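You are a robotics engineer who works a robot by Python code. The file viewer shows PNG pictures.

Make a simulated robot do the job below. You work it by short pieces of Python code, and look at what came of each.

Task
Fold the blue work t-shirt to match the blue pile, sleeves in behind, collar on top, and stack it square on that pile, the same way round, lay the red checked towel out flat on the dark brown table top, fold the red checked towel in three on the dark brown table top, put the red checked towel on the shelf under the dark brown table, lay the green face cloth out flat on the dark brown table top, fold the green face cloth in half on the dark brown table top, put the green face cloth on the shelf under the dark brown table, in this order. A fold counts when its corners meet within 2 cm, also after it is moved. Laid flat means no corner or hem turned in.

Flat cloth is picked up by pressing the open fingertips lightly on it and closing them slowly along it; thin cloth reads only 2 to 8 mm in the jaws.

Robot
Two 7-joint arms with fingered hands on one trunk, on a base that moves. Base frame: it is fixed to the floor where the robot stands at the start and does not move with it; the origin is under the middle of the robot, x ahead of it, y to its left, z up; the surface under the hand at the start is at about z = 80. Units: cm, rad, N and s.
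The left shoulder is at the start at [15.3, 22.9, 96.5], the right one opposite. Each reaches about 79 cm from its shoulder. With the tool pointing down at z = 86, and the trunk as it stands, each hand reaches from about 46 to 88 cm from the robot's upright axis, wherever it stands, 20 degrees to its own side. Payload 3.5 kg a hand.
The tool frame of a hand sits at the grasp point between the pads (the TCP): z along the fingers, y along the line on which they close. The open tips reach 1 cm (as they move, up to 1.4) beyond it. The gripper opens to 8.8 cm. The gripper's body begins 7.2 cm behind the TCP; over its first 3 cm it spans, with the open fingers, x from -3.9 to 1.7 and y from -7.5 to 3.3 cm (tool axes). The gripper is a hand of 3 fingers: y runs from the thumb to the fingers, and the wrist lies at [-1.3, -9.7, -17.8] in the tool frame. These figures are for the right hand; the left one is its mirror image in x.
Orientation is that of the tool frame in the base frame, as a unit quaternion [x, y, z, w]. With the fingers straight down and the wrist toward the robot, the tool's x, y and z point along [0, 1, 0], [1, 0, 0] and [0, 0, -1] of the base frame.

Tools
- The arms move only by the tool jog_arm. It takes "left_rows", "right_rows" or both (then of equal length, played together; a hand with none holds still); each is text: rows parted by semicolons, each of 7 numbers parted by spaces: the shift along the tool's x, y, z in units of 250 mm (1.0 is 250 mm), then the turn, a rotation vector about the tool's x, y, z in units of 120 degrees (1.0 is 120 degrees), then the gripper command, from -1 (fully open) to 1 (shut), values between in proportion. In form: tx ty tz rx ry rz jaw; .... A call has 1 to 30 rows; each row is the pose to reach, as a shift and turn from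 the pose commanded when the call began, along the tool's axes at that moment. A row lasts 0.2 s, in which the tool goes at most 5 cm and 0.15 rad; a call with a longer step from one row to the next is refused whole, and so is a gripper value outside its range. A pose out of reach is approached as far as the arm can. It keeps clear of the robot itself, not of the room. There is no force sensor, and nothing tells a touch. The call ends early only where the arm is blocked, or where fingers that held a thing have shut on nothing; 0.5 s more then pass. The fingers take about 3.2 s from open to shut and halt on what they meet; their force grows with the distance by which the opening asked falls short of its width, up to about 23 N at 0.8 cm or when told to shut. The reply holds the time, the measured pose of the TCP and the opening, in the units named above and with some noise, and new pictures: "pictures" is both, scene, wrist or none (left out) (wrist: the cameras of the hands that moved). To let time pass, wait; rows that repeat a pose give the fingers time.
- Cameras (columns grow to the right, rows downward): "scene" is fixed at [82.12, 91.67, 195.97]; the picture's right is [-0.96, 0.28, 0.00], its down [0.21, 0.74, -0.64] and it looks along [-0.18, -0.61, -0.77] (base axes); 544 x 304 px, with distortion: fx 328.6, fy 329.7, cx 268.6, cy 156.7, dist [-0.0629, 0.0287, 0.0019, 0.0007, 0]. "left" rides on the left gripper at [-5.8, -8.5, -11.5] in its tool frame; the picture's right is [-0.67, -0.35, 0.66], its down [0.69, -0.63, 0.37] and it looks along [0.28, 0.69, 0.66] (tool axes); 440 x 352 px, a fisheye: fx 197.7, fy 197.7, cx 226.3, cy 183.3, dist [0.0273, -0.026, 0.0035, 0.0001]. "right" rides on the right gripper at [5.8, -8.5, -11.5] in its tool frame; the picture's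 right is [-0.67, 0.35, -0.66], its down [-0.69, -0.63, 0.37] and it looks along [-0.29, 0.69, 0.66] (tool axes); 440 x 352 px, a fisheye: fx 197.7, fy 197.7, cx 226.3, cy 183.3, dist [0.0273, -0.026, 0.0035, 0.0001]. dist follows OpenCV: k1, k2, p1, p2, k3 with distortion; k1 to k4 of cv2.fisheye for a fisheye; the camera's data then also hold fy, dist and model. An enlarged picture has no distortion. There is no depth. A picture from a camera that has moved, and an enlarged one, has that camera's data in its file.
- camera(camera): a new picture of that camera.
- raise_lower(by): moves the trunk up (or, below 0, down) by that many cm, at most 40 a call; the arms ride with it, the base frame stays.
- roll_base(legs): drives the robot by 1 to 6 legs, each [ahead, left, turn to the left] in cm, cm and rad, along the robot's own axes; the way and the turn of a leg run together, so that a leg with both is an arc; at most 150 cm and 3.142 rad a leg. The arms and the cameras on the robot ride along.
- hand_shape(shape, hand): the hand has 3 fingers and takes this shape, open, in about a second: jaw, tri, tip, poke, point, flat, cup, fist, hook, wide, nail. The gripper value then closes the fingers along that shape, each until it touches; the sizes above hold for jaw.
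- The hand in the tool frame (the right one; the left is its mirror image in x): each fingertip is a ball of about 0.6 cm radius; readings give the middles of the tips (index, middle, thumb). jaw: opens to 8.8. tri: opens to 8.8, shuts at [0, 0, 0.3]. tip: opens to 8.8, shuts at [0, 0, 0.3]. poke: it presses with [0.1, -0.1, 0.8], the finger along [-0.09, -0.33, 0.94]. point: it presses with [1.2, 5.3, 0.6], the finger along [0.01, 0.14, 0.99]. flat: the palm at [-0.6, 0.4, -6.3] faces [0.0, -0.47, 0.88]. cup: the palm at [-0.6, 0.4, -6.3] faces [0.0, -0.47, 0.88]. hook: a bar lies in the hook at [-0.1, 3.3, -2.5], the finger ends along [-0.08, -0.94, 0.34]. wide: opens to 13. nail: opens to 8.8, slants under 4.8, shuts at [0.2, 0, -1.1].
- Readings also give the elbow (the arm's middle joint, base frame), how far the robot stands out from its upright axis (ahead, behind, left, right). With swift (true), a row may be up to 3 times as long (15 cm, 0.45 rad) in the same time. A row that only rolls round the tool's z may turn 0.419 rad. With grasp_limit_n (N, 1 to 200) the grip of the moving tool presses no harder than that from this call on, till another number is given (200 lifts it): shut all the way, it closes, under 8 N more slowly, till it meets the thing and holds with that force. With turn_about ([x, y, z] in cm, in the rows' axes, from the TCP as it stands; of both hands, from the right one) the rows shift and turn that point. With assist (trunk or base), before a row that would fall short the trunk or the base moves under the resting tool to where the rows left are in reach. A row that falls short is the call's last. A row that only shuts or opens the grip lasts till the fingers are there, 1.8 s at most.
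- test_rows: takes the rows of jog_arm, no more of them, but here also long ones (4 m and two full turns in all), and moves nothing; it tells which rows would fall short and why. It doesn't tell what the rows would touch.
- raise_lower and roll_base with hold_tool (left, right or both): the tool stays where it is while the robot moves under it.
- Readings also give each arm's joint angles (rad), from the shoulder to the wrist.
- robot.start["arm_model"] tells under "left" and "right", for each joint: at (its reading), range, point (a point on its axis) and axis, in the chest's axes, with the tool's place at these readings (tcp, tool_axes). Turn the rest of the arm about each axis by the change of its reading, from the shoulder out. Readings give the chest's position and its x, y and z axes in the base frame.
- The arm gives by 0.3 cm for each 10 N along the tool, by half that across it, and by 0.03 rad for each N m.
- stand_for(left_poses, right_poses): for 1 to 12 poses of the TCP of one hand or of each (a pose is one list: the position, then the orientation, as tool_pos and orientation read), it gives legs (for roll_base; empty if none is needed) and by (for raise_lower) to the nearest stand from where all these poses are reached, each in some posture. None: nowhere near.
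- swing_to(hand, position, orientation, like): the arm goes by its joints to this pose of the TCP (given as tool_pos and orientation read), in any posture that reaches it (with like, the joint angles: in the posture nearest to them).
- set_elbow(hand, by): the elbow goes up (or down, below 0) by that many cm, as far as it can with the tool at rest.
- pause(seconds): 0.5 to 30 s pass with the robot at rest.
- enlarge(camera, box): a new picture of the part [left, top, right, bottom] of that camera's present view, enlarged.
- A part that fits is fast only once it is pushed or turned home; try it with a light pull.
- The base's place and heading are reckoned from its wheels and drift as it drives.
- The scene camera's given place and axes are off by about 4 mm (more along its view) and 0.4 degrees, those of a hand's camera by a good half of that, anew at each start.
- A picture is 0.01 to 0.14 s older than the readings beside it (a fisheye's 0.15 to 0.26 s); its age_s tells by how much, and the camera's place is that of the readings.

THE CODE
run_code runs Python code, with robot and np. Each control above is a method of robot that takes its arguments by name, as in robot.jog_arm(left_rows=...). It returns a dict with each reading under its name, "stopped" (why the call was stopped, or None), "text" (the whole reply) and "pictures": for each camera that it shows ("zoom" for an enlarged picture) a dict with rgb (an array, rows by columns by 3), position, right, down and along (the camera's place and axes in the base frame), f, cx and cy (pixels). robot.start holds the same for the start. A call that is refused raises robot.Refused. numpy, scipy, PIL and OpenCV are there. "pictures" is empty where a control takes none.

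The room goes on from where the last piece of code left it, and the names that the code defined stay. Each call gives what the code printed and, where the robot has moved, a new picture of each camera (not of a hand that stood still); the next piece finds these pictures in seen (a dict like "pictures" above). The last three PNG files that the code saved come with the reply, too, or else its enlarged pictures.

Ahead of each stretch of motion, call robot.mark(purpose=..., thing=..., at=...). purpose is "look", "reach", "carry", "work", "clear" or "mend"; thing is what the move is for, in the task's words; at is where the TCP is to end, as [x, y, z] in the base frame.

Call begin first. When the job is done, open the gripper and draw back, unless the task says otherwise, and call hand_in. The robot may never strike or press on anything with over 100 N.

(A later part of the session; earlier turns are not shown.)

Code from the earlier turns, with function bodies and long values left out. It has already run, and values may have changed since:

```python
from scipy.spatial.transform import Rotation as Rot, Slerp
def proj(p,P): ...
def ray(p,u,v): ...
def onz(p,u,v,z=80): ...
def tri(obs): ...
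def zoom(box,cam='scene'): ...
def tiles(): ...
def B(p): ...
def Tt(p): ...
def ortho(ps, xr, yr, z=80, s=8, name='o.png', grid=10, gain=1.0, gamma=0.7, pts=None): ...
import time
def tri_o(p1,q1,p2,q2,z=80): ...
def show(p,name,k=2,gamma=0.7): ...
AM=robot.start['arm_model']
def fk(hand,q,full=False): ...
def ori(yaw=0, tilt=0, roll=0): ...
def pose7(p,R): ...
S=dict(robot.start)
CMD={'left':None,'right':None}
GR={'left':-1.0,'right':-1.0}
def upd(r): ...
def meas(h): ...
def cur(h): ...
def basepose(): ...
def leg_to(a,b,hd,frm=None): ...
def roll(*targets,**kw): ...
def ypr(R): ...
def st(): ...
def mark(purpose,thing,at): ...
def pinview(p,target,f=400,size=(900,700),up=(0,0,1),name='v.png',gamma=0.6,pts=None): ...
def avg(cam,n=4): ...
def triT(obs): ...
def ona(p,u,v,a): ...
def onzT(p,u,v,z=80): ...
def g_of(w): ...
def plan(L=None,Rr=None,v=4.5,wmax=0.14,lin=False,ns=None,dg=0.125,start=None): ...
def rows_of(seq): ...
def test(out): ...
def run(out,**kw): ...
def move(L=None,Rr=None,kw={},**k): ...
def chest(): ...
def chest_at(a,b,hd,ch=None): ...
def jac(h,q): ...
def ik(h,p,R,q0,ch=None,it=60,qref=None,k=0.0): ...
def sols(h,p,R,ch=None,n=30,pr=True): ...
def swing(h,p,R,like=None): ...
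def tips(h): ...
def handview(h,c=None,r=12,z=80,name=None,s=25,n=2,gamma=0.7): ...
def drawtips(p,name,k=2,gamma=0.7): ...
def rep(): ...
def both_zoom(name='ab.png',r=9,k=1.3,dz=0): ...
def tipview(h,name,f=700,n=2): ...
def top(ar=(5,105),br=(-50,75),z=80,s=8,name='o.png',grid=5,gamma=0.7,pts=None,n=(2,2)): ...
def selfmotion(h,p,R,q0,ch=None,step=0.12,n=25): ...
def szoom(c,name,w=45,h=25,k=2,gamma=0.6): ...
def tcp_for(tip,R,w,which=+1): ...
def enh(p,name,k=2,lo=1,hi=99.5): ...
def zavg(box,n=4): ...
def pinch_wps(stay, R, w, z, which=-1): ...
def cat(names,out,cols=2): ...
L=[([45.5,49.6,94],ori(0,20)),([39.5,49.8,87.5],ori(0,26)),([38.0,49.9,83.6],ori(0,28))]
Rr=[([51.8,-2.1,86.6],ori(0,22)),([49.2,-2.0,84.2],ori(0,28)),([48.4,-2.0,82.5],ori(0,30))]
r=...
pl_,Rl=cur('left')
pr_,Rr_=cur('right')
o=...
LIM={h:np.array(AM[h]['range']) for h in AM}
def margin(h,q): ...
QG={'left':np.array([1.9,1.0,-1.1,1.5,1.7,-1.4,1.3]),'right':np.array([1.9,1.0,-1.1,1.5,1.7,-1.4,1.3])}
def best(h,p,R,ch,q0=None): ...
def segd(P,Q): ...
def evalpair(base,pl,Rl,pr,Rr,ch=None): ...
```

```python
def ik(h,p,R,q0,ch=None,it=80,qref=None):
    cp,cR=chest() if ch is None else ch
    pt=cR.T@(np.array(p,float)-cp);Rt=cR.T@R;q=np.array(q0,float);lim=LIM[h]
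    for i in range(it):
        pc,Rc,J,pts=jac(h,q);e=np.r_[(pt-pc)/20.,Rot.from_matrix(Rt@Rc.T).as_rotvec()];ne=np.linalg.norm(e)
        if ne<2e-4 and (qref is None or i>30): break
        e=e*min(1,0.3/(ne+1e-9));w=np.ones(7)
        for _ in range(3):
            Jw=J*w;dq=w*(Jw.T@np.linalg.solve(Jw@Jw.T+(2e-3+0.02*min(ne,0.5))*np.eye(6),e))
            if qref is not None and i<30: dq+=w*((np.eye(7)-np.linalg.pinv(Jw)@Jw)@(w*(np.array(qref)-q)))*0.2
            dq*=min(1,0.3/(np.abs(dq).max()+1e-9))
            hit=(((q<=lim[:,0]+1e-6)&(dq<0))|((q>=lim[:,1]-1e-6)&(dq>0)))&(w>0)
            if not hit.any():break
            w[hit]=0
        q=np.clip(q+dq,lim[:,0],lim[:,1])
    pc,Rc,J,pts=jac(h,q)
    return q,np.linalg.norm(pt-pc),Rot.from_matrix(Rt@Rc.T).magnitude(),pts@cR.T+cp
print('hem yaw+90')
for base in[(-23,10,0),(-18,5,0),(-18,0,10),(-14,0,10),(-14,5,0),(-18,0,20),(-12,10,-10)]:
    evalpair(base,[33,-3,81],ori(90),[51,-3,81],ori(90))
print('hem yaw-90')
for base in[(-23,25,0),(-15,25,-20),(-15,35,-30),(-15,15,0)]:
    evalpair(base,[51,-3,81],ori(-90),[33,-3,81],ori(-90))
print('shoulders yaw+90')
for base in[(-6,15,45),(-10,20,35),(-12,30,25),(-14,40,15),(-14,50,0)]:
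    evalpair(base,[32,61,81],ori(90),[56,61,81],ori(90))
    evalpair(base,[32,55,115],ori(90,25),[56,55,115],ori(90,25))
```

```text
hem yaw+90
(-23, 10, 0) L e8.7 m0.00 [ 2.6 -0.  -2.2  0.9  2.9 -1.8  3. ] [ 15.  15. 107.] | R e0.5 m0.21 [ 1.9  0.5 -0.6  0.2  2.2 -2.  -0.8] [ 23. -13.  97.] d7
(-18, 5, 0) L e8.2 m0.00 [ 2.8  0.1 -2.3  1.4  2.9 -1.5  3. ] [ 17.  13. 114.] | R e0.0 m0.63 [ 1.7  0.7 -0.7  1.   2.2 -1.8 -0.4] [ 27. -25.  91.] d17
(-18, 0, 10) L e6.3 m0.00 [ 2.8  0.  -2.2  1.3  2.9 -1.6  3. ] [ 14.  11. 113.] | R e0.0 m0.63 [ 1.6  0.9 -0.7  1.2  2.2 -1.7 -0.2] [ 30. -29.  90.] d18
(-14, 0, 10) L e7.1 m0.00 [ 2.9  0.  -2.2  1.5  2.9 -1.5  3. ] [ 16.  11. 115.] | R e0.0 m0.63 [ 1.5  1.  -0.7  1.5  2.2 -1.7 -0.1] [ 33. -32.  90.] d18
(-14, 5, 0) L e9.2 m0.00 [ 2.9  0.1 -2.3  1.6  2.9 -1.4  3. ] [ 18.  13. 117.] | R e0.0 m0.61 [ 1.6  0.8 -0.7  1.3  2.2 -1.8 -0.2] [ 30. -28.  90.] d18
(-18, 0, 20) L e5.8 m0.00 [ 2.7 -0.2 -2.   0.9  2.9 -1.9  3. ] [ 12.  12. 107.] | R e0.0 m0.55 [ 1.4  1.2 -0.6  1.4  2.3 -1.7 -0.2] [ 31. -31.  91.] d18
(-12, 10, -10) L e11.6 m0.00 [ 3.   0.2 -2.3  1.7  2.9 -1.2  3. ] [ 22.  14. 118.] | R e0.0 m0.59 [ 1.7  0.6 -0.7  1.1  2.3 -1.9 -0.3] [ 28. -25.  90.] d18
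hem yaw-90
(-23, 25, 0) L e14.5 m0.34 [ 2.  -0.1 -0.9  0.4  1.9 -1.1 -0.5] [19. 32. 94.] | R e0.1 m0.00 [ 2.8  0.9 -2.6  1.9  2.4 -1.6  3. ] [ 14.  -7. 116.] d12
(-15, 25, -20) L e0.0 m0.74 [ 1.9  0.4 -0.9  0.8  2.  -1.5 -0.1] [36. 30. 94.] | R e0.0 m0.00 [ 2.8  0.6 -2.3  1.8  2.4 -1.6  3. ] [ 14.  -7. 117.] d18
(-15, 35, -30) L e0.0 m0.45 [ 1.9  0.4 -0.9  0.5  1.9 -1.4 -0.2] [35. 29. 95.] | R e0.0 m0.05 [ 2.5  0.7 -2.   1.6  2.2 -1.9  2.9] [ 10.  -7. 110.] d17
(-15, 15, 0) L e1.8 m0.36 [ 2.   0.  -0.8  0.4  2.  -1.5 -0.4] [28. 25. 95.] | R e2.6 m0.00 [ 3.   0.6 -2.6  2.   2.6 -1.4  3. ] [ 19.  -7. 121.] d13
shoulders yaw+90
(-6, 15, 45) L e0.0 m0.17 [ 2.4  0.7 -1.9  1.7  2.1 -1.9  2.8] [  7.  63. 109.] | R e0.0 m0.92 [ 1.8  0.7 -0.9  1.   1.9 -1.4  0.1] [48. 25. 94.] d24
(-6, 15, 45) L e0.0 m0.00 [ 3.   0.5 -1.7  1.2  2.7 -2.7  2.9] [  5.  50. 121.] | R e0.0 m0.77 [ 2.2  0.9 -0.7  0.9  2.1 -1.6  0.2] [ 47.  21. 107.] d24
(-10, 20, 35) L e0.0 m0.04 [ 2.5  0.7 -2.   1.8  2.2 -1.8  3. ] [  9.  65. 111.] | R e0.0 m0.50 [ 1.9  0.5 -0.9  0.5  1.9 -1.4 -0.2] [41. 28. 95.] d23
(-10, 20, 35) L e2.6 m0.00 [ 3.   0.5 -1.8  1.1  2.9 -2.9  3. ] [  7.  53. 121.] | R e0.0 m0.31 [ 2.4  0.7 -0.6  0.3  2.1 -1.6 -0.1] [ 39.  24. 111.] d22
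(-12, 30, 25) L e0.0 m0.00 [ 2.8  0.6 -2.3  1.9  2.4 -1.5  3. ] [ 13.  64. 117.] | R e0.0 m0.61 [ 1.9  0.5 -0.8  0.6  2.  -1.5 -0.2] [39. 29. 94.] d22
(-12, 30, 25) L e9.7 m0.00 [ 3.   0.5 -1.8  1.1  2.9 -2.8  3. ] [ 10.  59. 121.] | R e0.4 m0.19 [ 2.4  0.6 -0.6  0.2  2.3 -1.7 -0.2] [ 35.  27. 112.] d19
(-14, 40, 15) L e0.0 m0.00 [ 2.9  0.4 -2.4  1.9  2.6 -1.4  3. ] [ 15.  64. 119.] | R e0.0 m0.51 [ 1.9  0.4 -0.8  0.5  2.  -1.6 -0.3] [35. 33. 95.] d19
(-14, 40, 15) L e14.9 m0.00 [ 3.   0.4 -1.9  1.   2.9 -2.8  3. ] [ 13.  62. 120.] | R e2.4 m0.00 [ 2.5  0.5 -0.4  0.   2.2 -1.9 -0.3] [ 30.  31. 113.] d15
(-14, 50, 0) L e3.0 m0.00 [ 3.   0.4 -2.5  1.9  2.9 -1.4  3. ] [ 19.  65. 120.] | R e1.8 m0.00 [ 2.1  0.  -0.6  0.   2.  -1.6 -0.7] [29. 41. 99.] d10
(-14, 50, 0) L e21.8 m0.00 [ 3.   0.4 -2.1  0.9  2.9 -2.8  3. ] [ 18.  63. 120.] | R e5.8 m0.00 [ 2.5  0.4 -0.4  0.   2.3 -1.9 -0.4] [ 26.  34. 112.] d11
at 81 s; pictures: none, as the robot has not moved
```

```python
for base in[(-4,25,20),(-4,22,25),(-6,22,20),(-4,20,30)]:
    evalpair(base,[32.8,-2.6,81],ori(-90),[51.7,-3.3,81],ori(90))
    evalpair(base,[33.7,30,105],ori(-90,10),[52.6,30,105],ori(90,0))
    evalpair(base,[34.6,60,83],ori(-90,20),[53.5,60,83],ori(90,-10))
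    print()
p=avg('left',6);v=pinview(p,[43,47,82],f=800,size=(900,600),name='l.png')
ps=zavg([265,185,345,235]);enh(ps,'a.png',k=1.6)
```

```text
(-4, 25, 20) L e0.0 m0.00 [ 2.3 -0.4 -1.1  0.9  1.9 -1.2  0.2] [28. 35. 96.] | R e0.0 m0.05 [ 2.2  2.2 -1.9  1.8  2.8 -1.5 -0.9] [ 25. -20. 101.] d15
(-4, 25, 20) L e0.0 m0.33 [ 2.1  0.6 -0.6  1.8  2.5 -1.7  0.4] [ 30.  64. 102.] | R e0.0 m0.22 [ 2.   1.2 -0.7  1.6  2.6 -2.   0.5] [ 46.  -0. 104.] d19
(-4, 25, 20) L e0.0 m0.02 [ 1.   1.  -0.1  1.8  2.8 -2.1 -0.2] [11. 79. 82.] | R e0.0 m0.57 [ 2.1  0.2 -0.9  0.6  1.9 -1.6  0.1] [42. 28. 97.] d19

(-4, 22, 25) L e0.0 m0.00 [ 2.2 -0.4 -1.1  1.   2.  -1.2  0.2] [27. 35. 96.] | R e0.0 m0.14 [ 2.4  2.4 -2.   1.9  2.7 -1.6 -0.8] [ 26. -22.  98.] d14
(-4, 22, 25) L e0.0 m0.28 [ 2.1  0.5 -0.6  1.7  2.6 -1.8  0.4] [ 27.  63. 102.] | R e0.0 m0.24 [ 2.   1.3 -0.7  1.6  2.6 -1.9  0.5] [ 48.  -1. 104.] d19
(-4, 22, 25) L e0.6 m0.00 [ 1.1  0.9 -0.2  1.7  2.9 -2.2 -0.3] [10. 76. 82.] | R e0.0 m0.58 [ 2.   0.2 -1.   0.6  1.9 -1.6  0.1] [43. 28. 97.] d19

(-6, 22, 20) L e0.0 m0.06 [ 2.1 -0.3 -1.   1.   1.8 -1.3  0.2] [27. 35. 94.] | R e0.0 m0.03 [ 2.   2.1 -1.8  1.8  2.8 -1.4 -0.9] [ 26. -22. 103.] d17
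(-6, 22, 20) L e0.0 m0.27 [ 2.1  0.6 -0.6  1.7  2.6 -1.8  0.4] [ 27.  63. 102.] | R e0.0 m0.28 [ 2.1  1.1 -0.8  1.4  2.6 -2.   0.4] [ 45.   0. 104.] d19
(-6, 22, 20) L e1.2 m0.00 [ 1.   1.  -0.1  1.7  2.9 -2.2 -0.2] [11. 75. 82.] | R e2.7 m0.36 [ 2.1  0.1 -0.8  0.4  1.8 -1.5 -0. ] [38. 28. 97.] d19

(-4, 20, 30) L e0.0 m0.00 [ 2.4 -0.4 -1.2  1.   2.1 -1.1  0. ] [25. 34. 99.] | R e0.0 m0.03 [ 2.5  2.5 -2.   1.9  2.7 -1.7 -0.6] [ 26. -22.  95.] d13
(-4, 20, 30) L e0.0 m0.24 [ 2.1  0.5 -0.6  1.6  2.6 -1.8  0.3] [ 25.  61. 102.] | R e0.0 m0.23 [ 2.   1.4 -0.7  1.6  2.6 -1.9  0.5] [ 49.  -1. 105.] d19
(-4, 20, 30) L e1.5 m0.00 [ 1.3  0.9 -0.4  1.5  2.9 -2.1 -0.4] [ 9. 75. 85.] | R e0.0 m0.69 [ 2.   0.3 -1.   0.7  1.9 -1.6  0.2] [45. 27. 97.] d19
at 81 s; pictures: l.png, a.png
```

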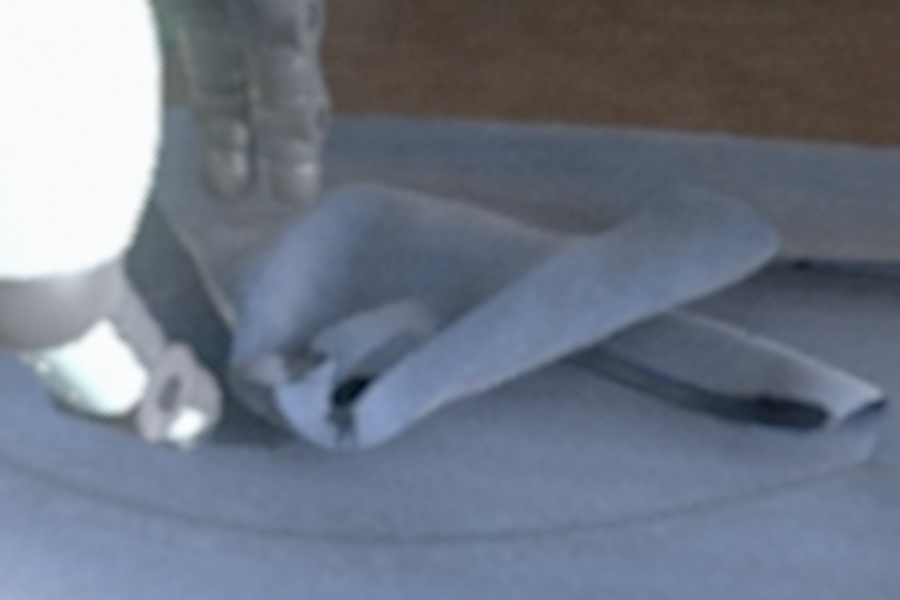

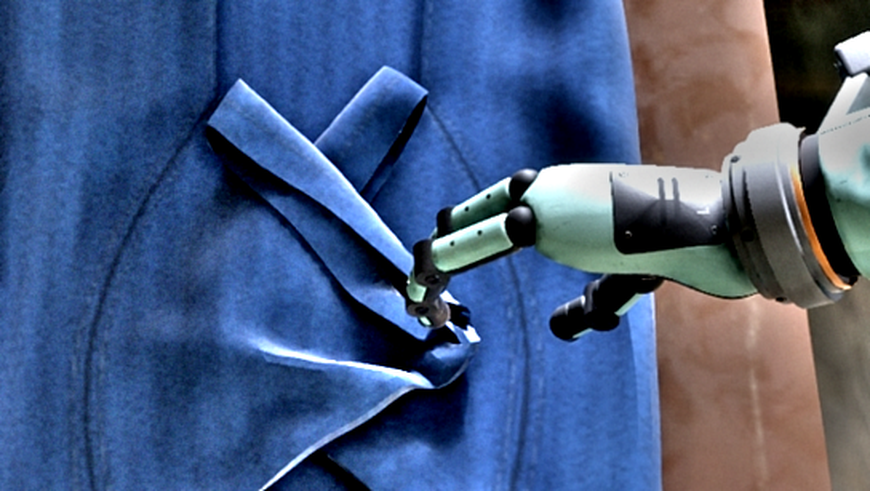

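```python
def score(base,poses,ch=None):
    c=chest_at(*base,ch=ch);m=9;d=99
    for pl,Rl,pr,Rr in poses:
        ql,el,Pl=best('left',pl,Rl,c);qr,er,Pr=best('right',pr,Rr,c)
        for h,q,e in(('left',ql,el),('right',qr,er)):
            mm=margin(h,q).min()-e
            mm=min(mm,(1.5-q[1])*1.0+0.1)   # keep off the shoulder singularity
            m=min(m,mm)
        d=min(d,segd(np.vstack([Pl[2:],pl]),np.vstack([Pr[2:],pr])))
    return m,d
def search(poses,A,Bs,H,top=8,ch=None):
    res=[(score((a,b,h),poses,ch),(a,b,h)) for a in A for b in Bs for h in H]
    res.sort(key=lambda x:-x[0][0])
    for (m,d),b in res[:top]: print(b,'m%.2f d%.0f'%(m,d))
    return res
t0=time.time()
r1=search([([32.8,-2.6,81],ori(-90),[51.7,-3.3,81],ori(90))],(-20,-15,-10),(0,8,16,24),(-30,-15,0,15))
print(time.time()-t0)
r2=search([([34.6,60,83],ori(-90,5),[53.5,60,83],ori(90,-10))],(-18,-12,-6),(30,40,50,60),(0,15,30))
```

```text
(-20, 8, 0) m0.62 d19
(-20, 0, 15) m0.59 d19
(-15, 8, 0) m0.58 d19
(-10, 8, 0) m0.55 d19
(-15, 0, 0) m0.54 d19
(-20, 16, 0) m0.54 d18
(-20, 0, 0) m0.52 d19
(-15, 0, 15) m0.50 d19
1.8496429920196533
(-12, 50, 15) m0.64 d19
(-18, 60, 15) m0.62 d19
(-18, 50, 15) m0.62 d19
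(-12, 60, 15) m0.56 d19
(-18, 40, 30) m0.49 d19
(-6, 40, 30) m0.48 d19
(-12, 40, 30) m0.48 d19
(-12, 40, 15) m0.45 d19
at 81 s; pictures: none, as the robot has not moved
```

```python
def rel(p,R,goal):
    # pose that the hand must have NOW so that it is (p,R) once the base stands at goal
    b0=basepose();Z=lambda d:Rot.from_euler('z',d,degrees=True).as_matrix()
    M=Z(b0[2])@Z(goal[2]).T
    return M@(np.array(p,float)-[goal[0],goal[1],0])+[b0[0],b0[1],0], M@R
G=(-17,8,8)
for b in (G,): print(score(b,[([32.8,-2.6,81],ori(-90),[51.7,-3.3,81],ori(90)),([33,9.5,101],ori(-90),[52,9.5,101],ori(90)),([33,18,83],ori(-90,5),[52,18,83],ori(90,-10))]))
pl_,Rl=rel([32.8,-2,88],ori(-90),G);pr_,Rr_=rel([51.7,-2.7,88],ori(90),G);print(pl_,pr_)
mark('reach','blue work t-shirt, hem',[32.8,-2,88])
o=plan(L=[((cur('left')[0]+pl_)/2+[0,0,4],ori(-48,8),3.5),(pl_,Rl,3.5)],Rr=[((cur('right')[0]+pr_)/2+[0,0,3],ori(40,10),3.5),(pr_,Rr_,3.5)])
r=test(o)
if 'short' not in r['text']:
    r=run(o);st()
    if not r['stopped']: roll(G);st()
```

```text
(np.float64(0.354703593338731), np.float64(18.91295852054882))
[24.62582525  8.60726084 88.        ] [43.2527125   5.33020858 88.        ]
13 rows: every row is in reach
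left fingertips at the last pose, as now bent (base frame): [[24.5, -1.4, 87.6], [25.8, -1.9, 87.7], [27.3, 3.6, 87.8]]
right fingertips at the last pose, as now bent (base frame): [[43.7, -4.8, 87.7], [44.9, -5.4, 87.7], [41.7, -10.2, 87.8]]
13 rows; err {'left': array([ 0.1 , -0.05, -0.01]), 'right': array([ 0.09, -0.01, -0.02])} w {'left': 3.57, 'right': 3.6}
left p [24.73  8.56 87.99] ytr [-97.8   0.1   0. ] w 3.57 q [ 2.06  0.46 -1.08  1.51  2.16 -1.38  0.2 ] elb [23. 46. 99.] tips [[-0.55, 2.27, 0.29], [0.9, 2.38, 0.29], [-0.04, -2.49, 0.11]]
right p [43.34  5.32 87.98] ytr [82.2  0.1 -0.3] w 3.6 q [ 1.66  0.99 -0.6   1.21  2.43 -1.97 -0.17] elb [ 18. -14.  94.] tips [[0.49, 2.38, 0.31], [-0.94, 2.29, 0.33], [-0.04, -2.35, 0.26]]
t 84.9 base [-23.3  25.3   0.1] chest [-13.2  24.9  95.3] bow 0.424 travel [-5.4, 40.1]
roll [[5.1, -17.73, 0.1371]] stopped None base [-16.6   7.8   7.8]
left p [32.96 -2.22 87.96] ytr [-90.1   0.1   0. ] w 3.57 q [ 2.06  0.46 -1.08  1.52  2.16 -1.38  0.2 ] elb [26. 34. 99.] tips [[-0.55, 2.27, 0.29], [0.9, 2.38, 0.29], [-0.04, -2.49, 0.11]]
right p [51.82 -3.   88.  ] ytr [89.9  0.1 -0.3] w 3.6 q [ 1.66  0.99 -0.6   1.21  2.43 -1.97 -0.17] elb [ 30. -26.  94.] tips [[0.49, 2.38, 0.31], [-0.94, 2.29, 0.33], [-0.04, -2.35, 0.26]]
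t 87.0 base [-16.6   7.8   7.8] chest [-6.8  8.8 95.3] bow 0.424 travel [-5.5, 40.0]
at 87 s; pictures: scene, right, left
```

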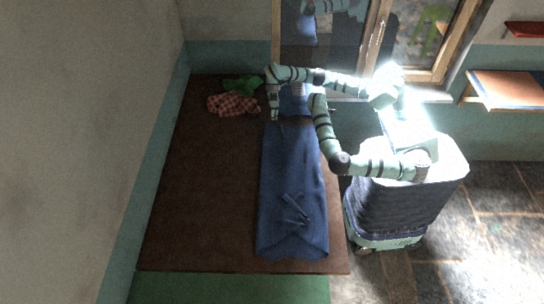

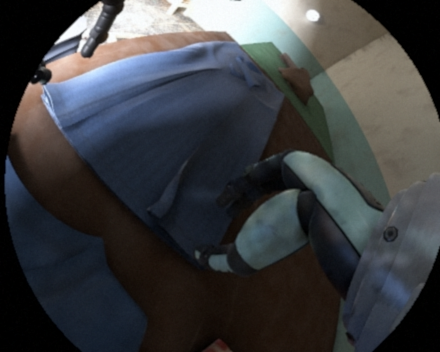

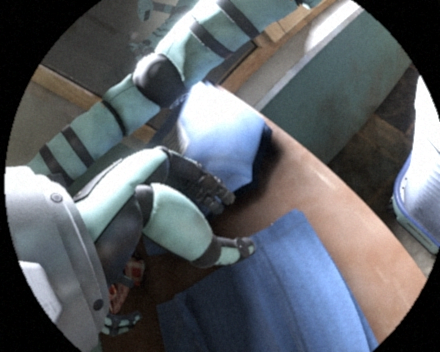

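```python
handview('left',c=[38,0],r=14,z=80.5,n=4,gamma=0.6);handview('right',c=[44,0],r=16,z=80.5,n=4,gamma=0.55,s=22);
```

```text
at 87 s; pictures: left.png, right.png
```

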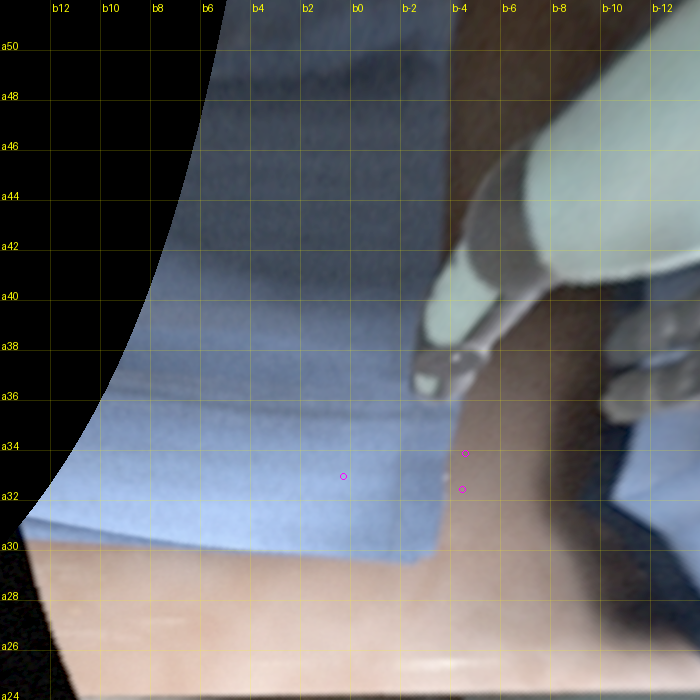

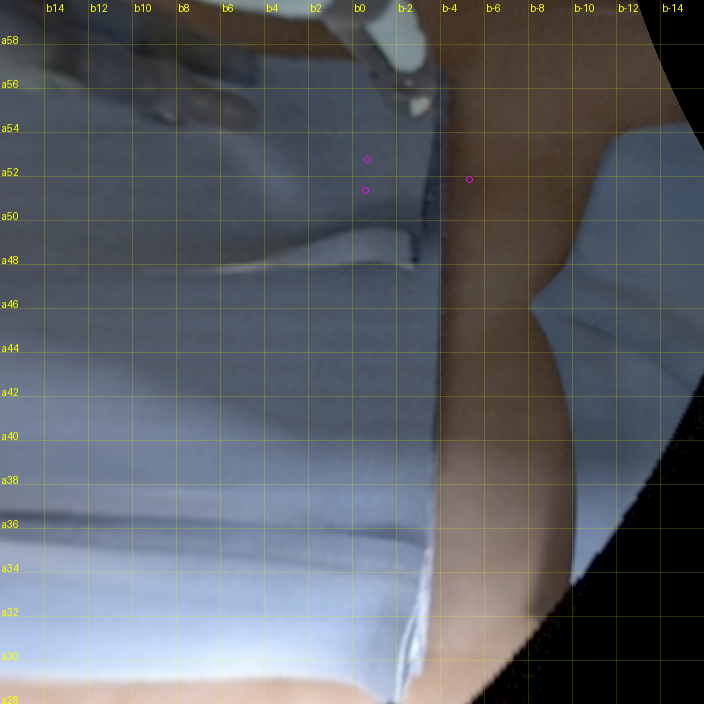

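```python
def edge_pinch(stay,yaw,w,which,thick=0.15,zt=80.62,capt=12,zin=None):
    # stay=(a,b) of the tip resting on the cloth; which=-1 thumb rests, +1 fingers rest; other tip sweeps along the table
    out=[]
    for ww in (w,w*0.5,0):
        d=ww+1.24;t=min(capt,np.degrees(np.arctan2(thick,d)))*which
        R=ori(yaw,t);y=R[:,1];yh=np.array([y[0],y[1],0]);yh/=np.linalg.norm(yh)
        mov=np.array([stay[0],stay[1],zt])-which*yh*d*np.cos(np.radians(t))
        out.append((mov-R@np.array([0,-which*d/2,0.25]),R,ww))
    return out
def do_pinch(PL=None,PR=None,n=(4,3,5,5),look=False,**kw):
    f=lambda P:None if P is None else [(P[0][0]+[0,0,2.0],P[0][1],P[0][2]),P[0]]
    o=plan(f(PL),f(PR),ns=list(n[:2]));r=test(o)
    if 'short' in r['text']: return False
    r=run(o,**kw)
    if r['stopped']: return False
    rep()
    g=lambda P:None if P is None else [P[1],P[2],(None,None,0)]
    run(plan(g(PL),g(PR),ns=[n[2],n[3],2],lin=True));rep();return True
PL=edge_pinch((33.4,0.4),-90,3.8,-1,thick=0.45);PR=edge_pinch((52.6,-0.3),90,3.7,+1,thick=0.25)
mark('reach','blue work t-shirt, hem',PL[2][0])
if do_pinch(PL,PR,n=(3,3,5,5),grasp_limit_n=12):
    mark('work','blue work t-shirt, fold hem to collar',[34.6,60,83])
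    move(L=[(cur('left')[0]+[0,0.6,5],ori(-90,-5))],Rr=[(cur('right')[0]+[0,0.6,5],ori(90,3))],v=1.5)
    tipview('left','l.png',f=450);tipview('right','r.png',f=450);cat(['l.png','r.png'],'c.png');szoom([42,-1,84],'a.png',w=50,h=28)
```

```text
6 rows: every row is in reach
left fingertips at the last pose, as now bent (base frame): [[30.1, -13.9, 80.6], [31.4, -14.4, 80.6], [32.0, -9.5, 81.1]]
right fingertips at the last pose, as now bent (base frame): [[49.6, -15.6, 80.8], [50.9, -16.1, 80.8], [48.7, -20.4, 80.7]]
6 rows; err {'left': array([-0.14,  0.07,  0.16]), 'right': array([-0.05,  0.13,  0.27])} w {'left': 3.74, 'right': 3.74}
   left z 81.25 cmd 81.09 ytr [-9.011e+01 -4.980e+00 -6.000e-02] tipz [80.7  80.75 81.36] [[-0.46, 2.39, 0.34], [0.9, 2.38, 0.29], [-0.04, -2.49, 0.11]] w 3.74
   right z 81.26 cmd 80.99 ytr [89.78  3.03 -0.12] tipz [81.08 81.09 80.9 ] [[0.49, 2.38, 0.31], [-0.93, 2.42, 0.3], [0.03, -2.49, 0.23]] w 3.74
STOPPED stopped in row 3 (right hand): the arm was blocked; the commanded pose is now the measured one {'left': array([-0.08, -1.79,  0.32]), 'right': array([ 0.08, -1.81,  0.43])}
t: 90.4
left_tool_pos: [31.23, -11.79, 81.31]
left_orientation: [0.988, -0.15, 0.006, -0.044]
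left_gripper_width: 1.6
left_shape: jaw
left_fingertips: [[-0.4, 1.02, 0.23], [0.87, 1.22, 0.21], [-0.04, -0.97, 0.08]]
left_joint angles: [1.993, 0.405, -1.161, 1.497, 2.07, -1.372, 0.185]
left_elbow: [34.7, 24.2, 96.3]
right_tool_pos: [49.52, -18.19, 81.42]
right_orientation: [0.15, 0.988, 0.027, 0.007]
   left z 81.31 cmd 80.99 ytr [-9.011e+01 -5.090e+00 -8.000e-02] tipz [80.99 80.99 81.32] [[-0.4, 1.02, 0.23], [0.87, 1.22, 0.21], [-0.04, -0.97, 0.08]] w 1.6
   right z 81.42 cmd 80.99 ytr [89.9   3.18 -0.33] tipz [81.27 81.33 81.35] [[0.45, 1.03, 0.2], [-0.97, 1.38, 0.17], [0.1, -0.78, 0.03]] w 1.8
4 rows; err {'left': array([-0.06, -0.02, -0.14]), 'right': array([-0.07,  0.14,  0.  ])} w {'left': 0.0, 'right': 0.0}
at 93 s; pictures: scene, right, left, c.png, a.png
```

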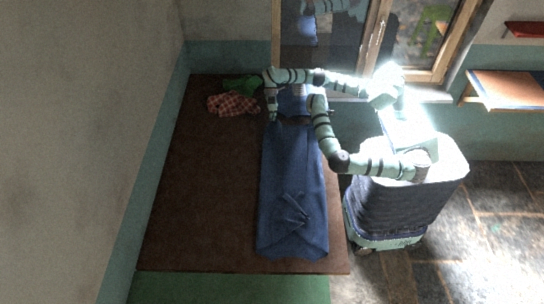

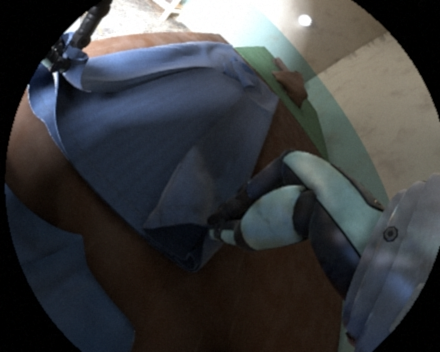

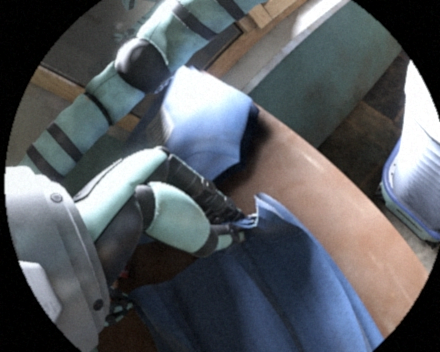

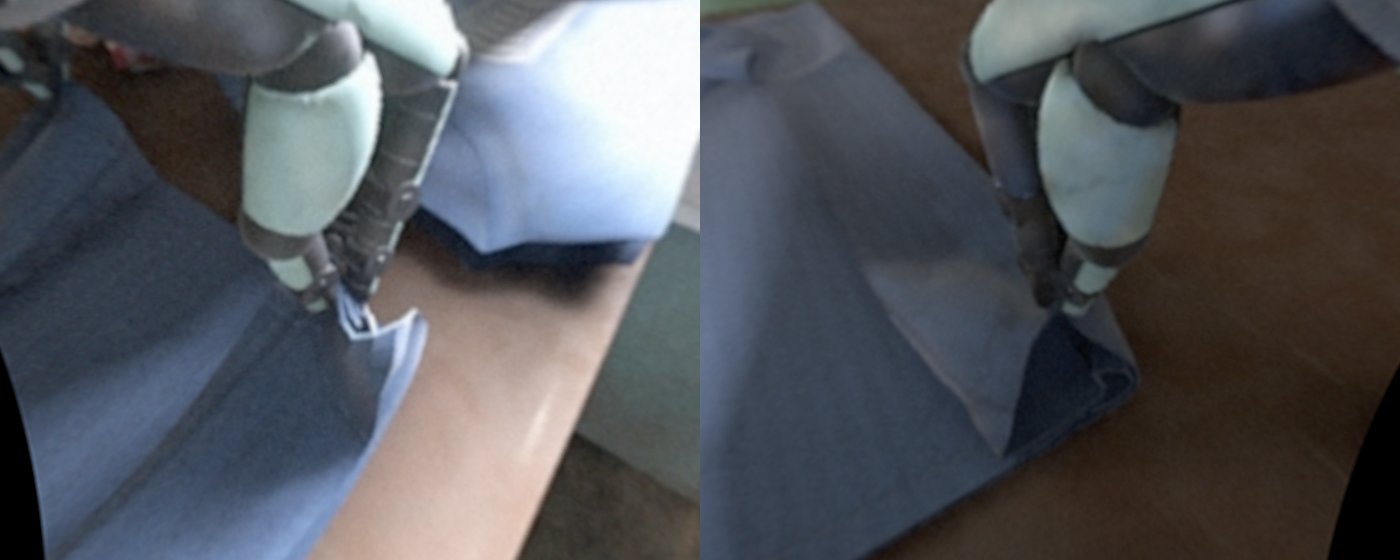

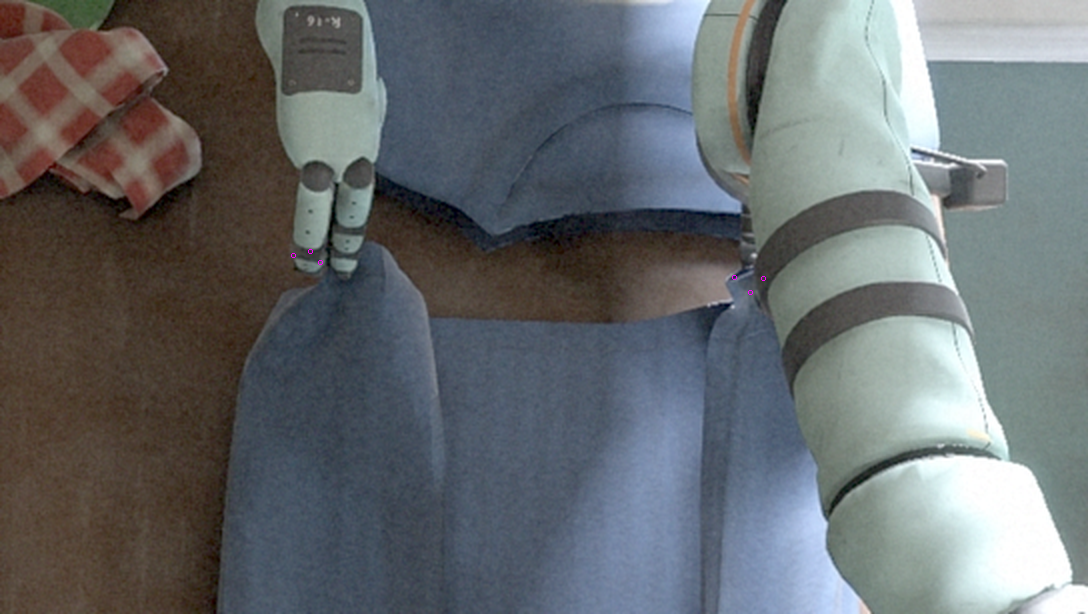

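```python
class Stop(Exception): pass
def run(out,**kw):
    N=len(next(iter(out.values())))-1;i=0
    nc=int(np.ceil(N/30));step=int(np.ceil(N/nc))
    while i<N:
        j=min(N,i+step)
        r=upd(robot.jog_arm(**{h+'_rows':rows_of(s[i:j+1]) for h,s in out.items()},**kw))
        err={h:(meas(h)[0]-s[j][0]).round(2) for h,s in out.items()}
        if r['stopped'] or max(np.linalg.norm(e) for e in err.values())>1.5:
            import re
            m=re.search(r'row (\d+)',r['stopped'] or '');k=i+int(m.group(1)) if m else j
            for h,s in out.items(): CMD[h]=None;GR[h]=float(s[min(k,j)][2])
            print('STOPPED',r['stopped'],err,{h:S[h+'_gripper_width'] for h in out});raise Stop()
        for h,s in out.items(): CMD[h]=(s[j][0].copy(),s[j][1].copy());GR[h]=float(s[j][2])
        i=j
    print(N,'rows; err',err,'w',{h:S[h+'_gripper_width'] for h in out});return r
def go(L=None,Rr=None,kw={},**k):
    o=plan(L,Rr,**k);N=len(next(iter(o.values())))-1
    idx=[0]+sorted(set(np.linspace(1,N,min(N,30)).round().astype(int)))
    r=robot.test_rows(**{h+'_rows':rows_of([s[i] for i in idx]) for h,s in o.items()})
    if 'short' in r['text']: print(N,r['text']);raise Stop()
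    return run(o,**kw)
def rep():
    for h in('left','right'):
        p,R=meas(h);print('  ',h,p.round(2),'cmd z %.2f'%(CMD[h][0][2] if CMD[h] else 0),'ytr',ypr(R).round(1),'tipz',tips(h)[:,2].round(2),S[h+'_fingertips'],'w',S[h+'_gripper_width'])
rep()
mark('mend','blue work t-shirt, far hem corner',[52.6,-2.9,82.2])
pl_=cur('left')[0]
go(L=[(pl_+[0,-0.3,-2.5],),(None,),(None,)],Rr=[([52.6,-2.9,81.9],ori(90,3)),(None,None,2.4),([52.6,-3.0,82.4],None,4.4)],ns=[3,5,4]);rep()
handview('right',c=[48,0],r=12,z=80.5,n=4,gamma=0.55);tipview('right','r.png',f=500);szoom([48,-1,82],'a.png',w=40,h=22);
```

```text
left [33.26 -1.47 86.17] cmd z 86.31 ytr [-90.2  -5.1  -0.2] tipz [85.85 85.89 86.06] [[-0.43, -0.01, 0.32], [0.82, -0.04, 0.28], [0.23, -1.09, 0.21]] w 0.0
   right [52.61 -2.03 86.42] cmd z 86.42 ytr [89.9  3.2 -0.2] tipz [86.11 86.2  86.15] [[0.25, 0.2, 0.32], [-0.93, -0.11, 0.22], [-0.19, -0.42, 0.25]] w 0.0
12 rows; err {'left': array([-0.05, -0.  , -0.17]), 'right': array([-0.07,  0.12, -0.08])} w {'left': 0.0, 'right': 4.22}
   left [33.27 -1.75 83.64] cmd z 83.81 ytr [-90.2  -5.1  -0.2] tipz [83.43 83.37 83.48] [[-0.77, -0.14, 0.23], [0.74, -0.15, 0.28], [-0.01, -1.16, 0.26]] w 0.0
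   right [52.53 -2.88 82.32] cmd z 82.40 ytr [89.8  3.2 -0.2] tipz [82.24 82.18 81.94] [[0.66, 2.77, 0.23], [-1.01, 2.81, 0.3], [-0.08, -2.81, 0.23]] w 4.22
at 98 s; pictures: scene, right, left, right.png, r.png, a.png
```

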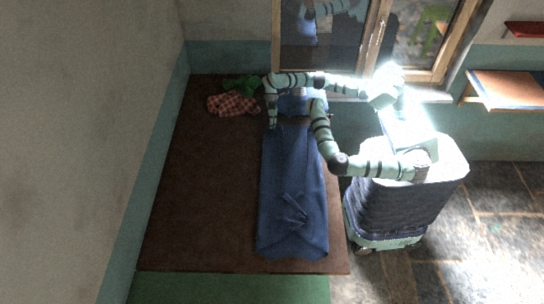

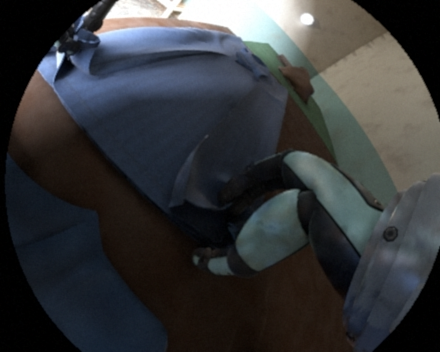

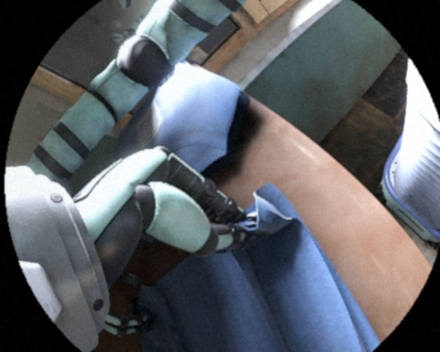

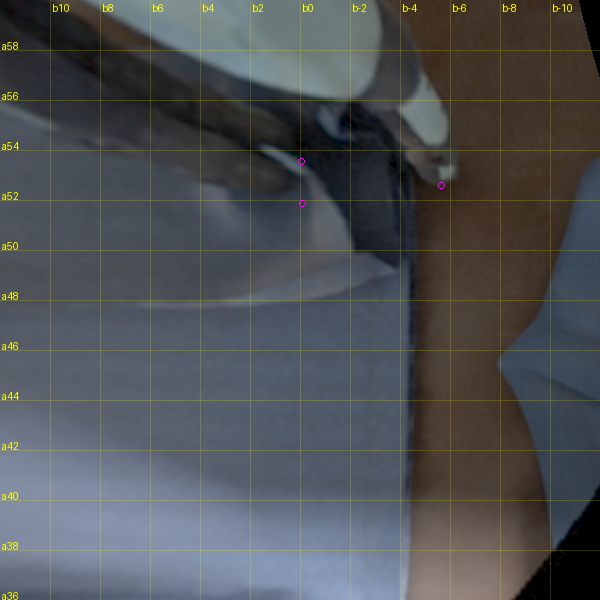

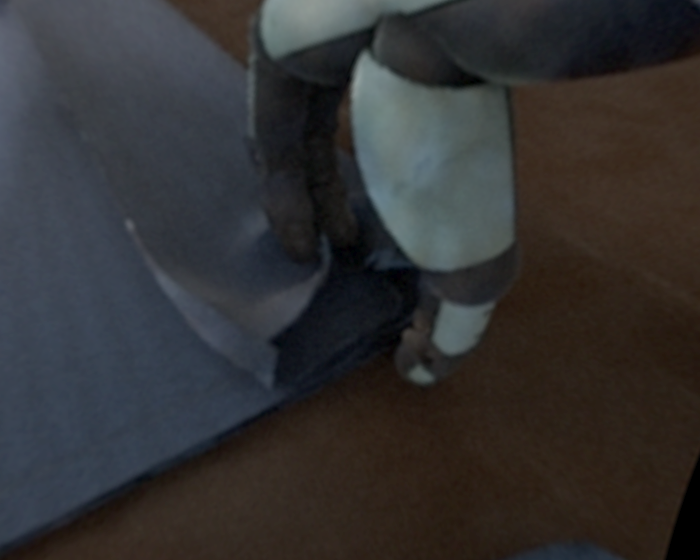

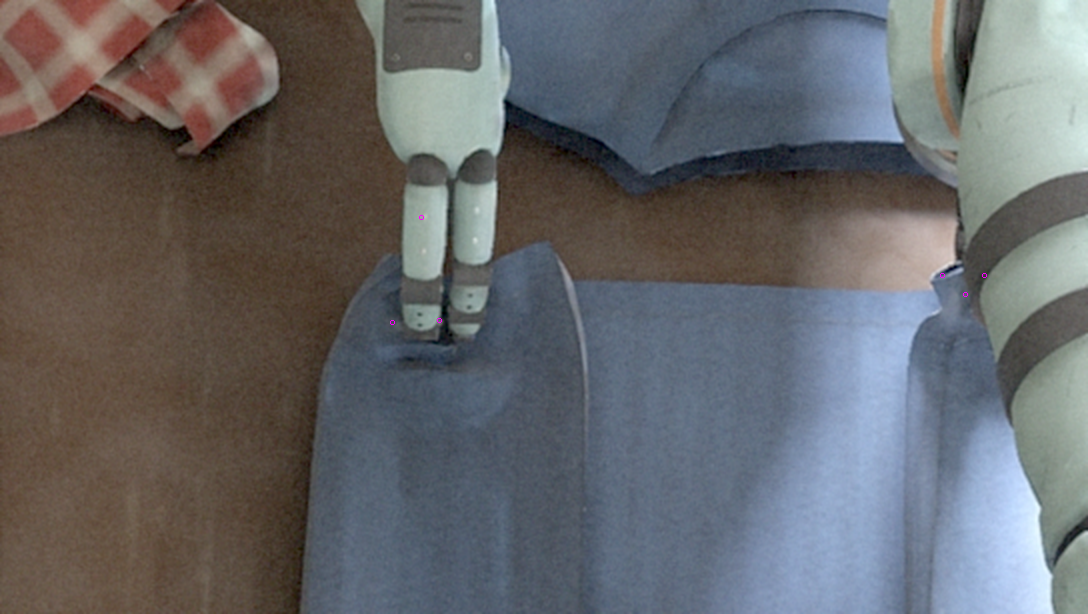

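```python
mark('mend','blue work t-shirt, far hem corner',[52.4,-2.7,80.95])
go(Rr=[([52.4,-2.7,80.98],ori(90,2.5))],ns=[3]);rep()
go(Rr=[(None,None,0),(None,None,0)],ns=[12,2],lin=True,kw=dict(grasp_limit_n=12));rep()
tipview('right','r.png',f=500);szoom([44,-1,82],'a.png',w=45,h=25);
```

```text
3 rows; err {'right': array([-0.08,  0.12,  0.2 ])} w {'right': 4.25}
   left [33.23 -1.75 83.66] cmd z 83.81 ytr [-90.2  -5.1  -0.2] tipz [83.45 83.39 83.5 ] [[-0.77, -0.14, 0.23], [0.74, -0.15, 0.28], [-0.01, -1.16, 0.26]] w 0.0
   right [52.32 -2.58 81.18] cmd z 80.98 ytr [89.8  3.  -0.2] tipz [81.01 81.03 80.8 ] [[0.41, 2.72, 0.31], [-1.03, 2.77, 0.3], [-0.08, -2.81, 0.23]] w 4.25
14 rows; err {'right': array([-0.13,  0.21,  0.19])} w {'right': 1.19}
   left [33.23 -1.73 83.67] cmd z 83.81 ytr [-90.2  -5.1  -0.2] tipz [83.46 83.4  83.51] [[-0.77, -0.14, 0.23], [0.74, -0.15, 0.28], [-0.01, -1.16, 0.26]] w 0.0
   right [52.27 -2.49 81.17] cmd z 80.98 ytr [89.9  3.1 -0.2] tipz [81.01 81.02 81.09] [[0.43, 1.06, 0.21], [-0.87, 1.14, 0.21], [0.16, -0.39, 0.06]] w 1.19
at 102 s; pictures: scene, right, r.png, a.png
```

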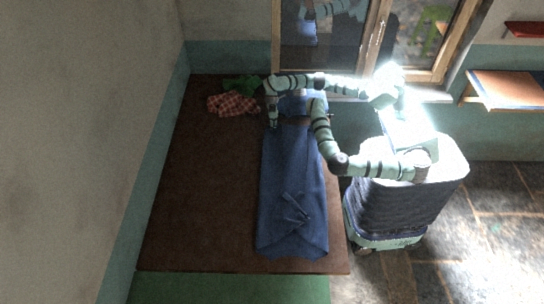

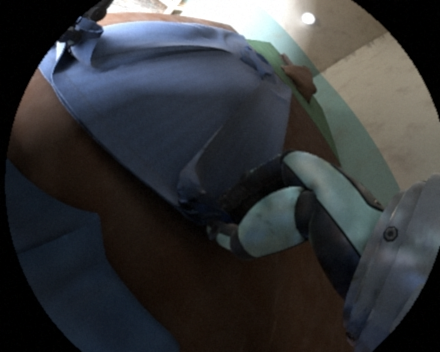

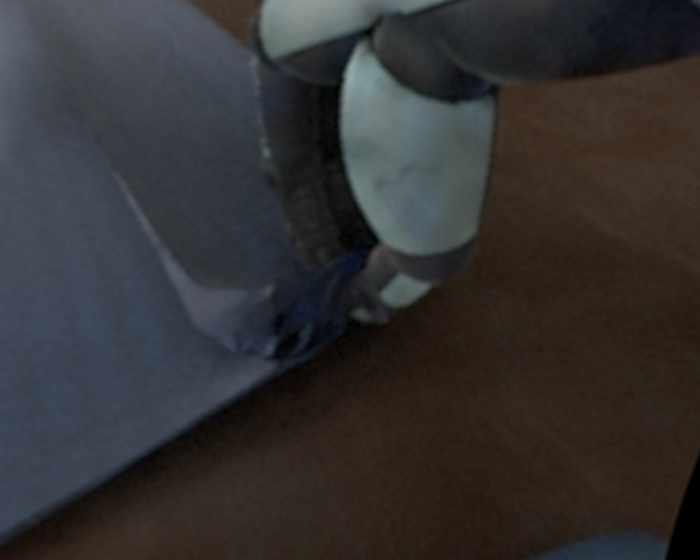

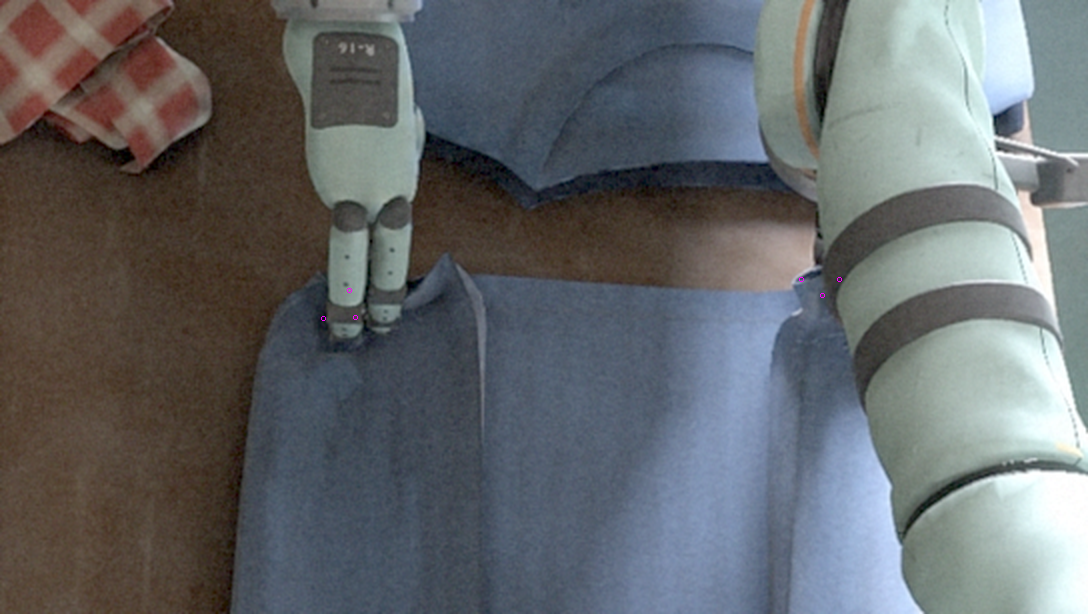

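```python
mark('work','blue work t-shirt, fold hem to collar',[34.6,60,83])
go(L=[([33.3,-0.8,87.5],ori(-90,-4))],Rr=[([52.5,-1.2,87.5],ori(90,2))],v=1.3);rep()
tipview('left','l.png',f=450);tipview('right','r.png',f=450);cat(['l.png','r.png'],'c.png');szoom([42,-1,84],'a.png',w=50,h=28);
```

```text
6 rows; err {'left': array([-0.08, -0.06, -0.19]), 'right': array([-0.12,  0.12,  0.01])} w {'left': 0.0, 'right': 0.88}
   left [33.22 -0.86 87.31] cmd z 87.50 ytr [-90.2  -4.1  -0.2] tipz [87.09 87.04 87.13] [[-0.77, -0.14, 0.23], [0.74, -0.15, 0.28], [-0.01, -1.16, 0.26]] w 0.0
   right [52.38 -1.08 87.51] cmd z 87.50 ytr [89.9  2.  -0. ] tipz [87.3  87.37 87.45] [[0.44, 1.06, 0.25], [-0.99, 1.04, 0.18], [0.22, -0.39, 0.05]] w 0.88
at 104 s; pictures: scene, right, left, c.png, a.png
```

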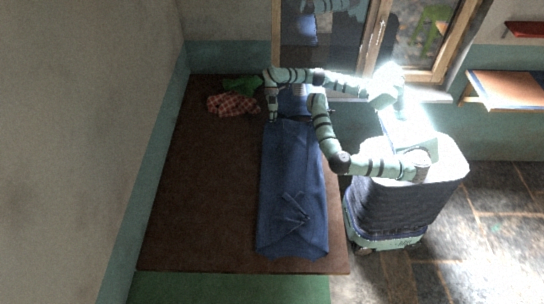

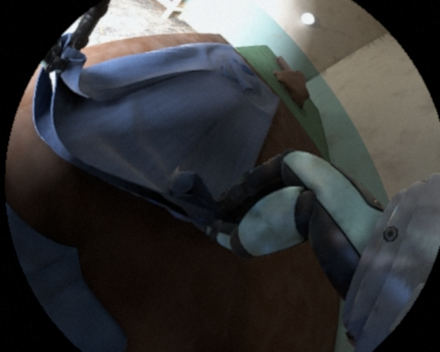

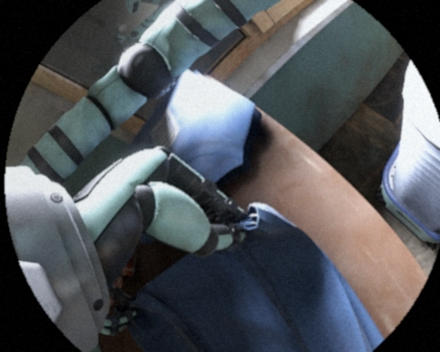

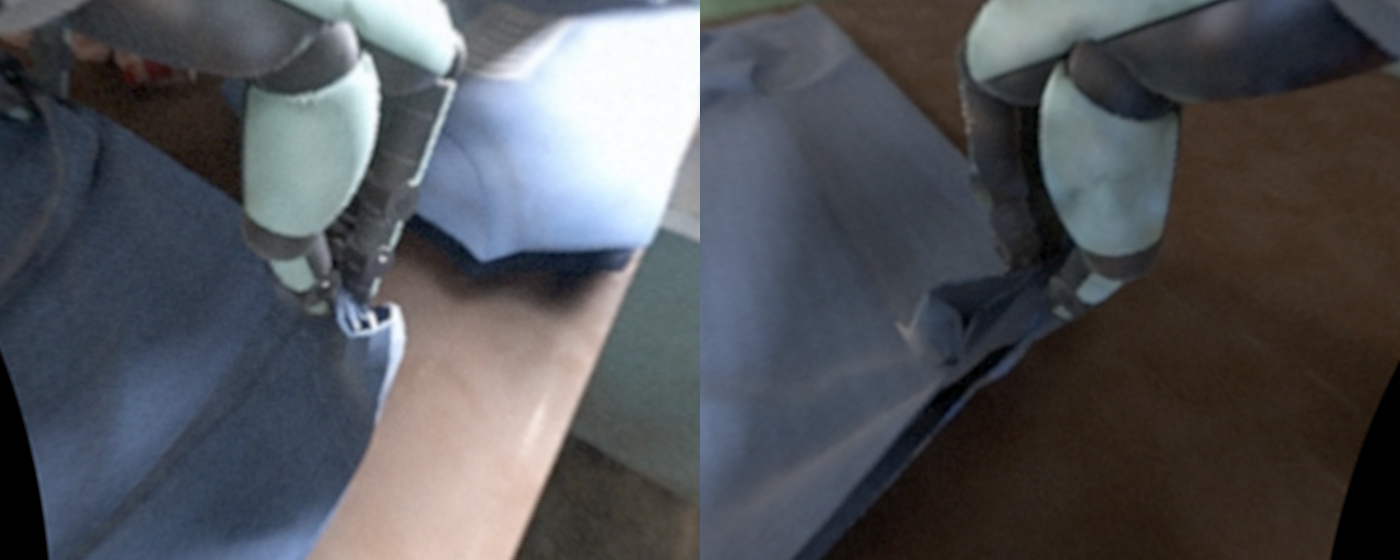

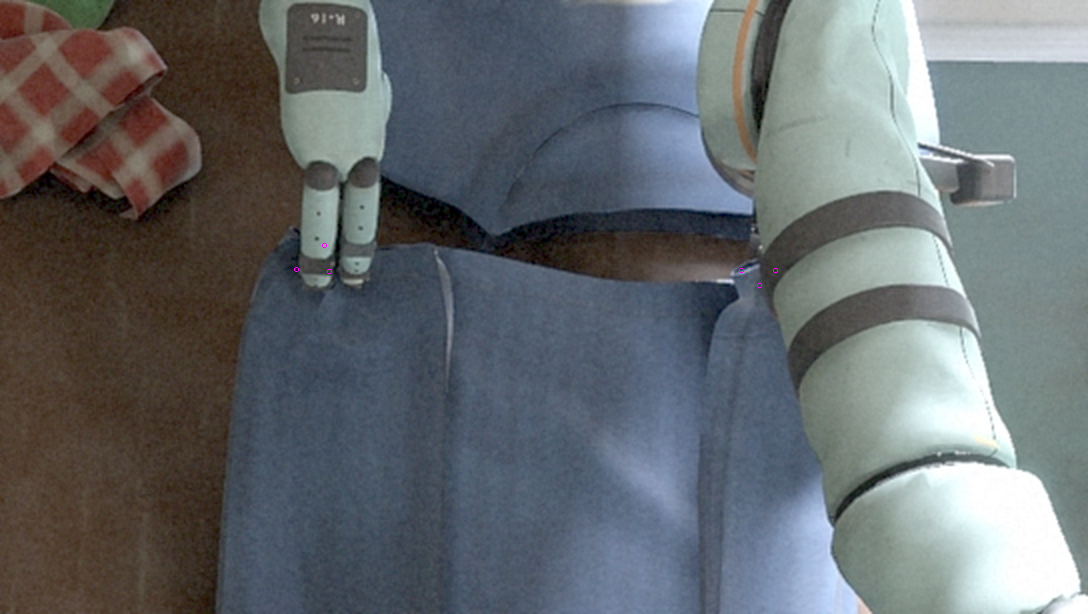

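```python
p=avg('right',6);pinview(p,[36,-2,84],f=800,size=(900,700),name='r.png',gamma=0.6,pts=tips('left'));
p=avg('left',6);pinview(p,[36,-1,84],f=500,size=(900,700),name='l.png',gamma=0.6);
```

```text
at 104 s; pictures: r.png, l.png
```

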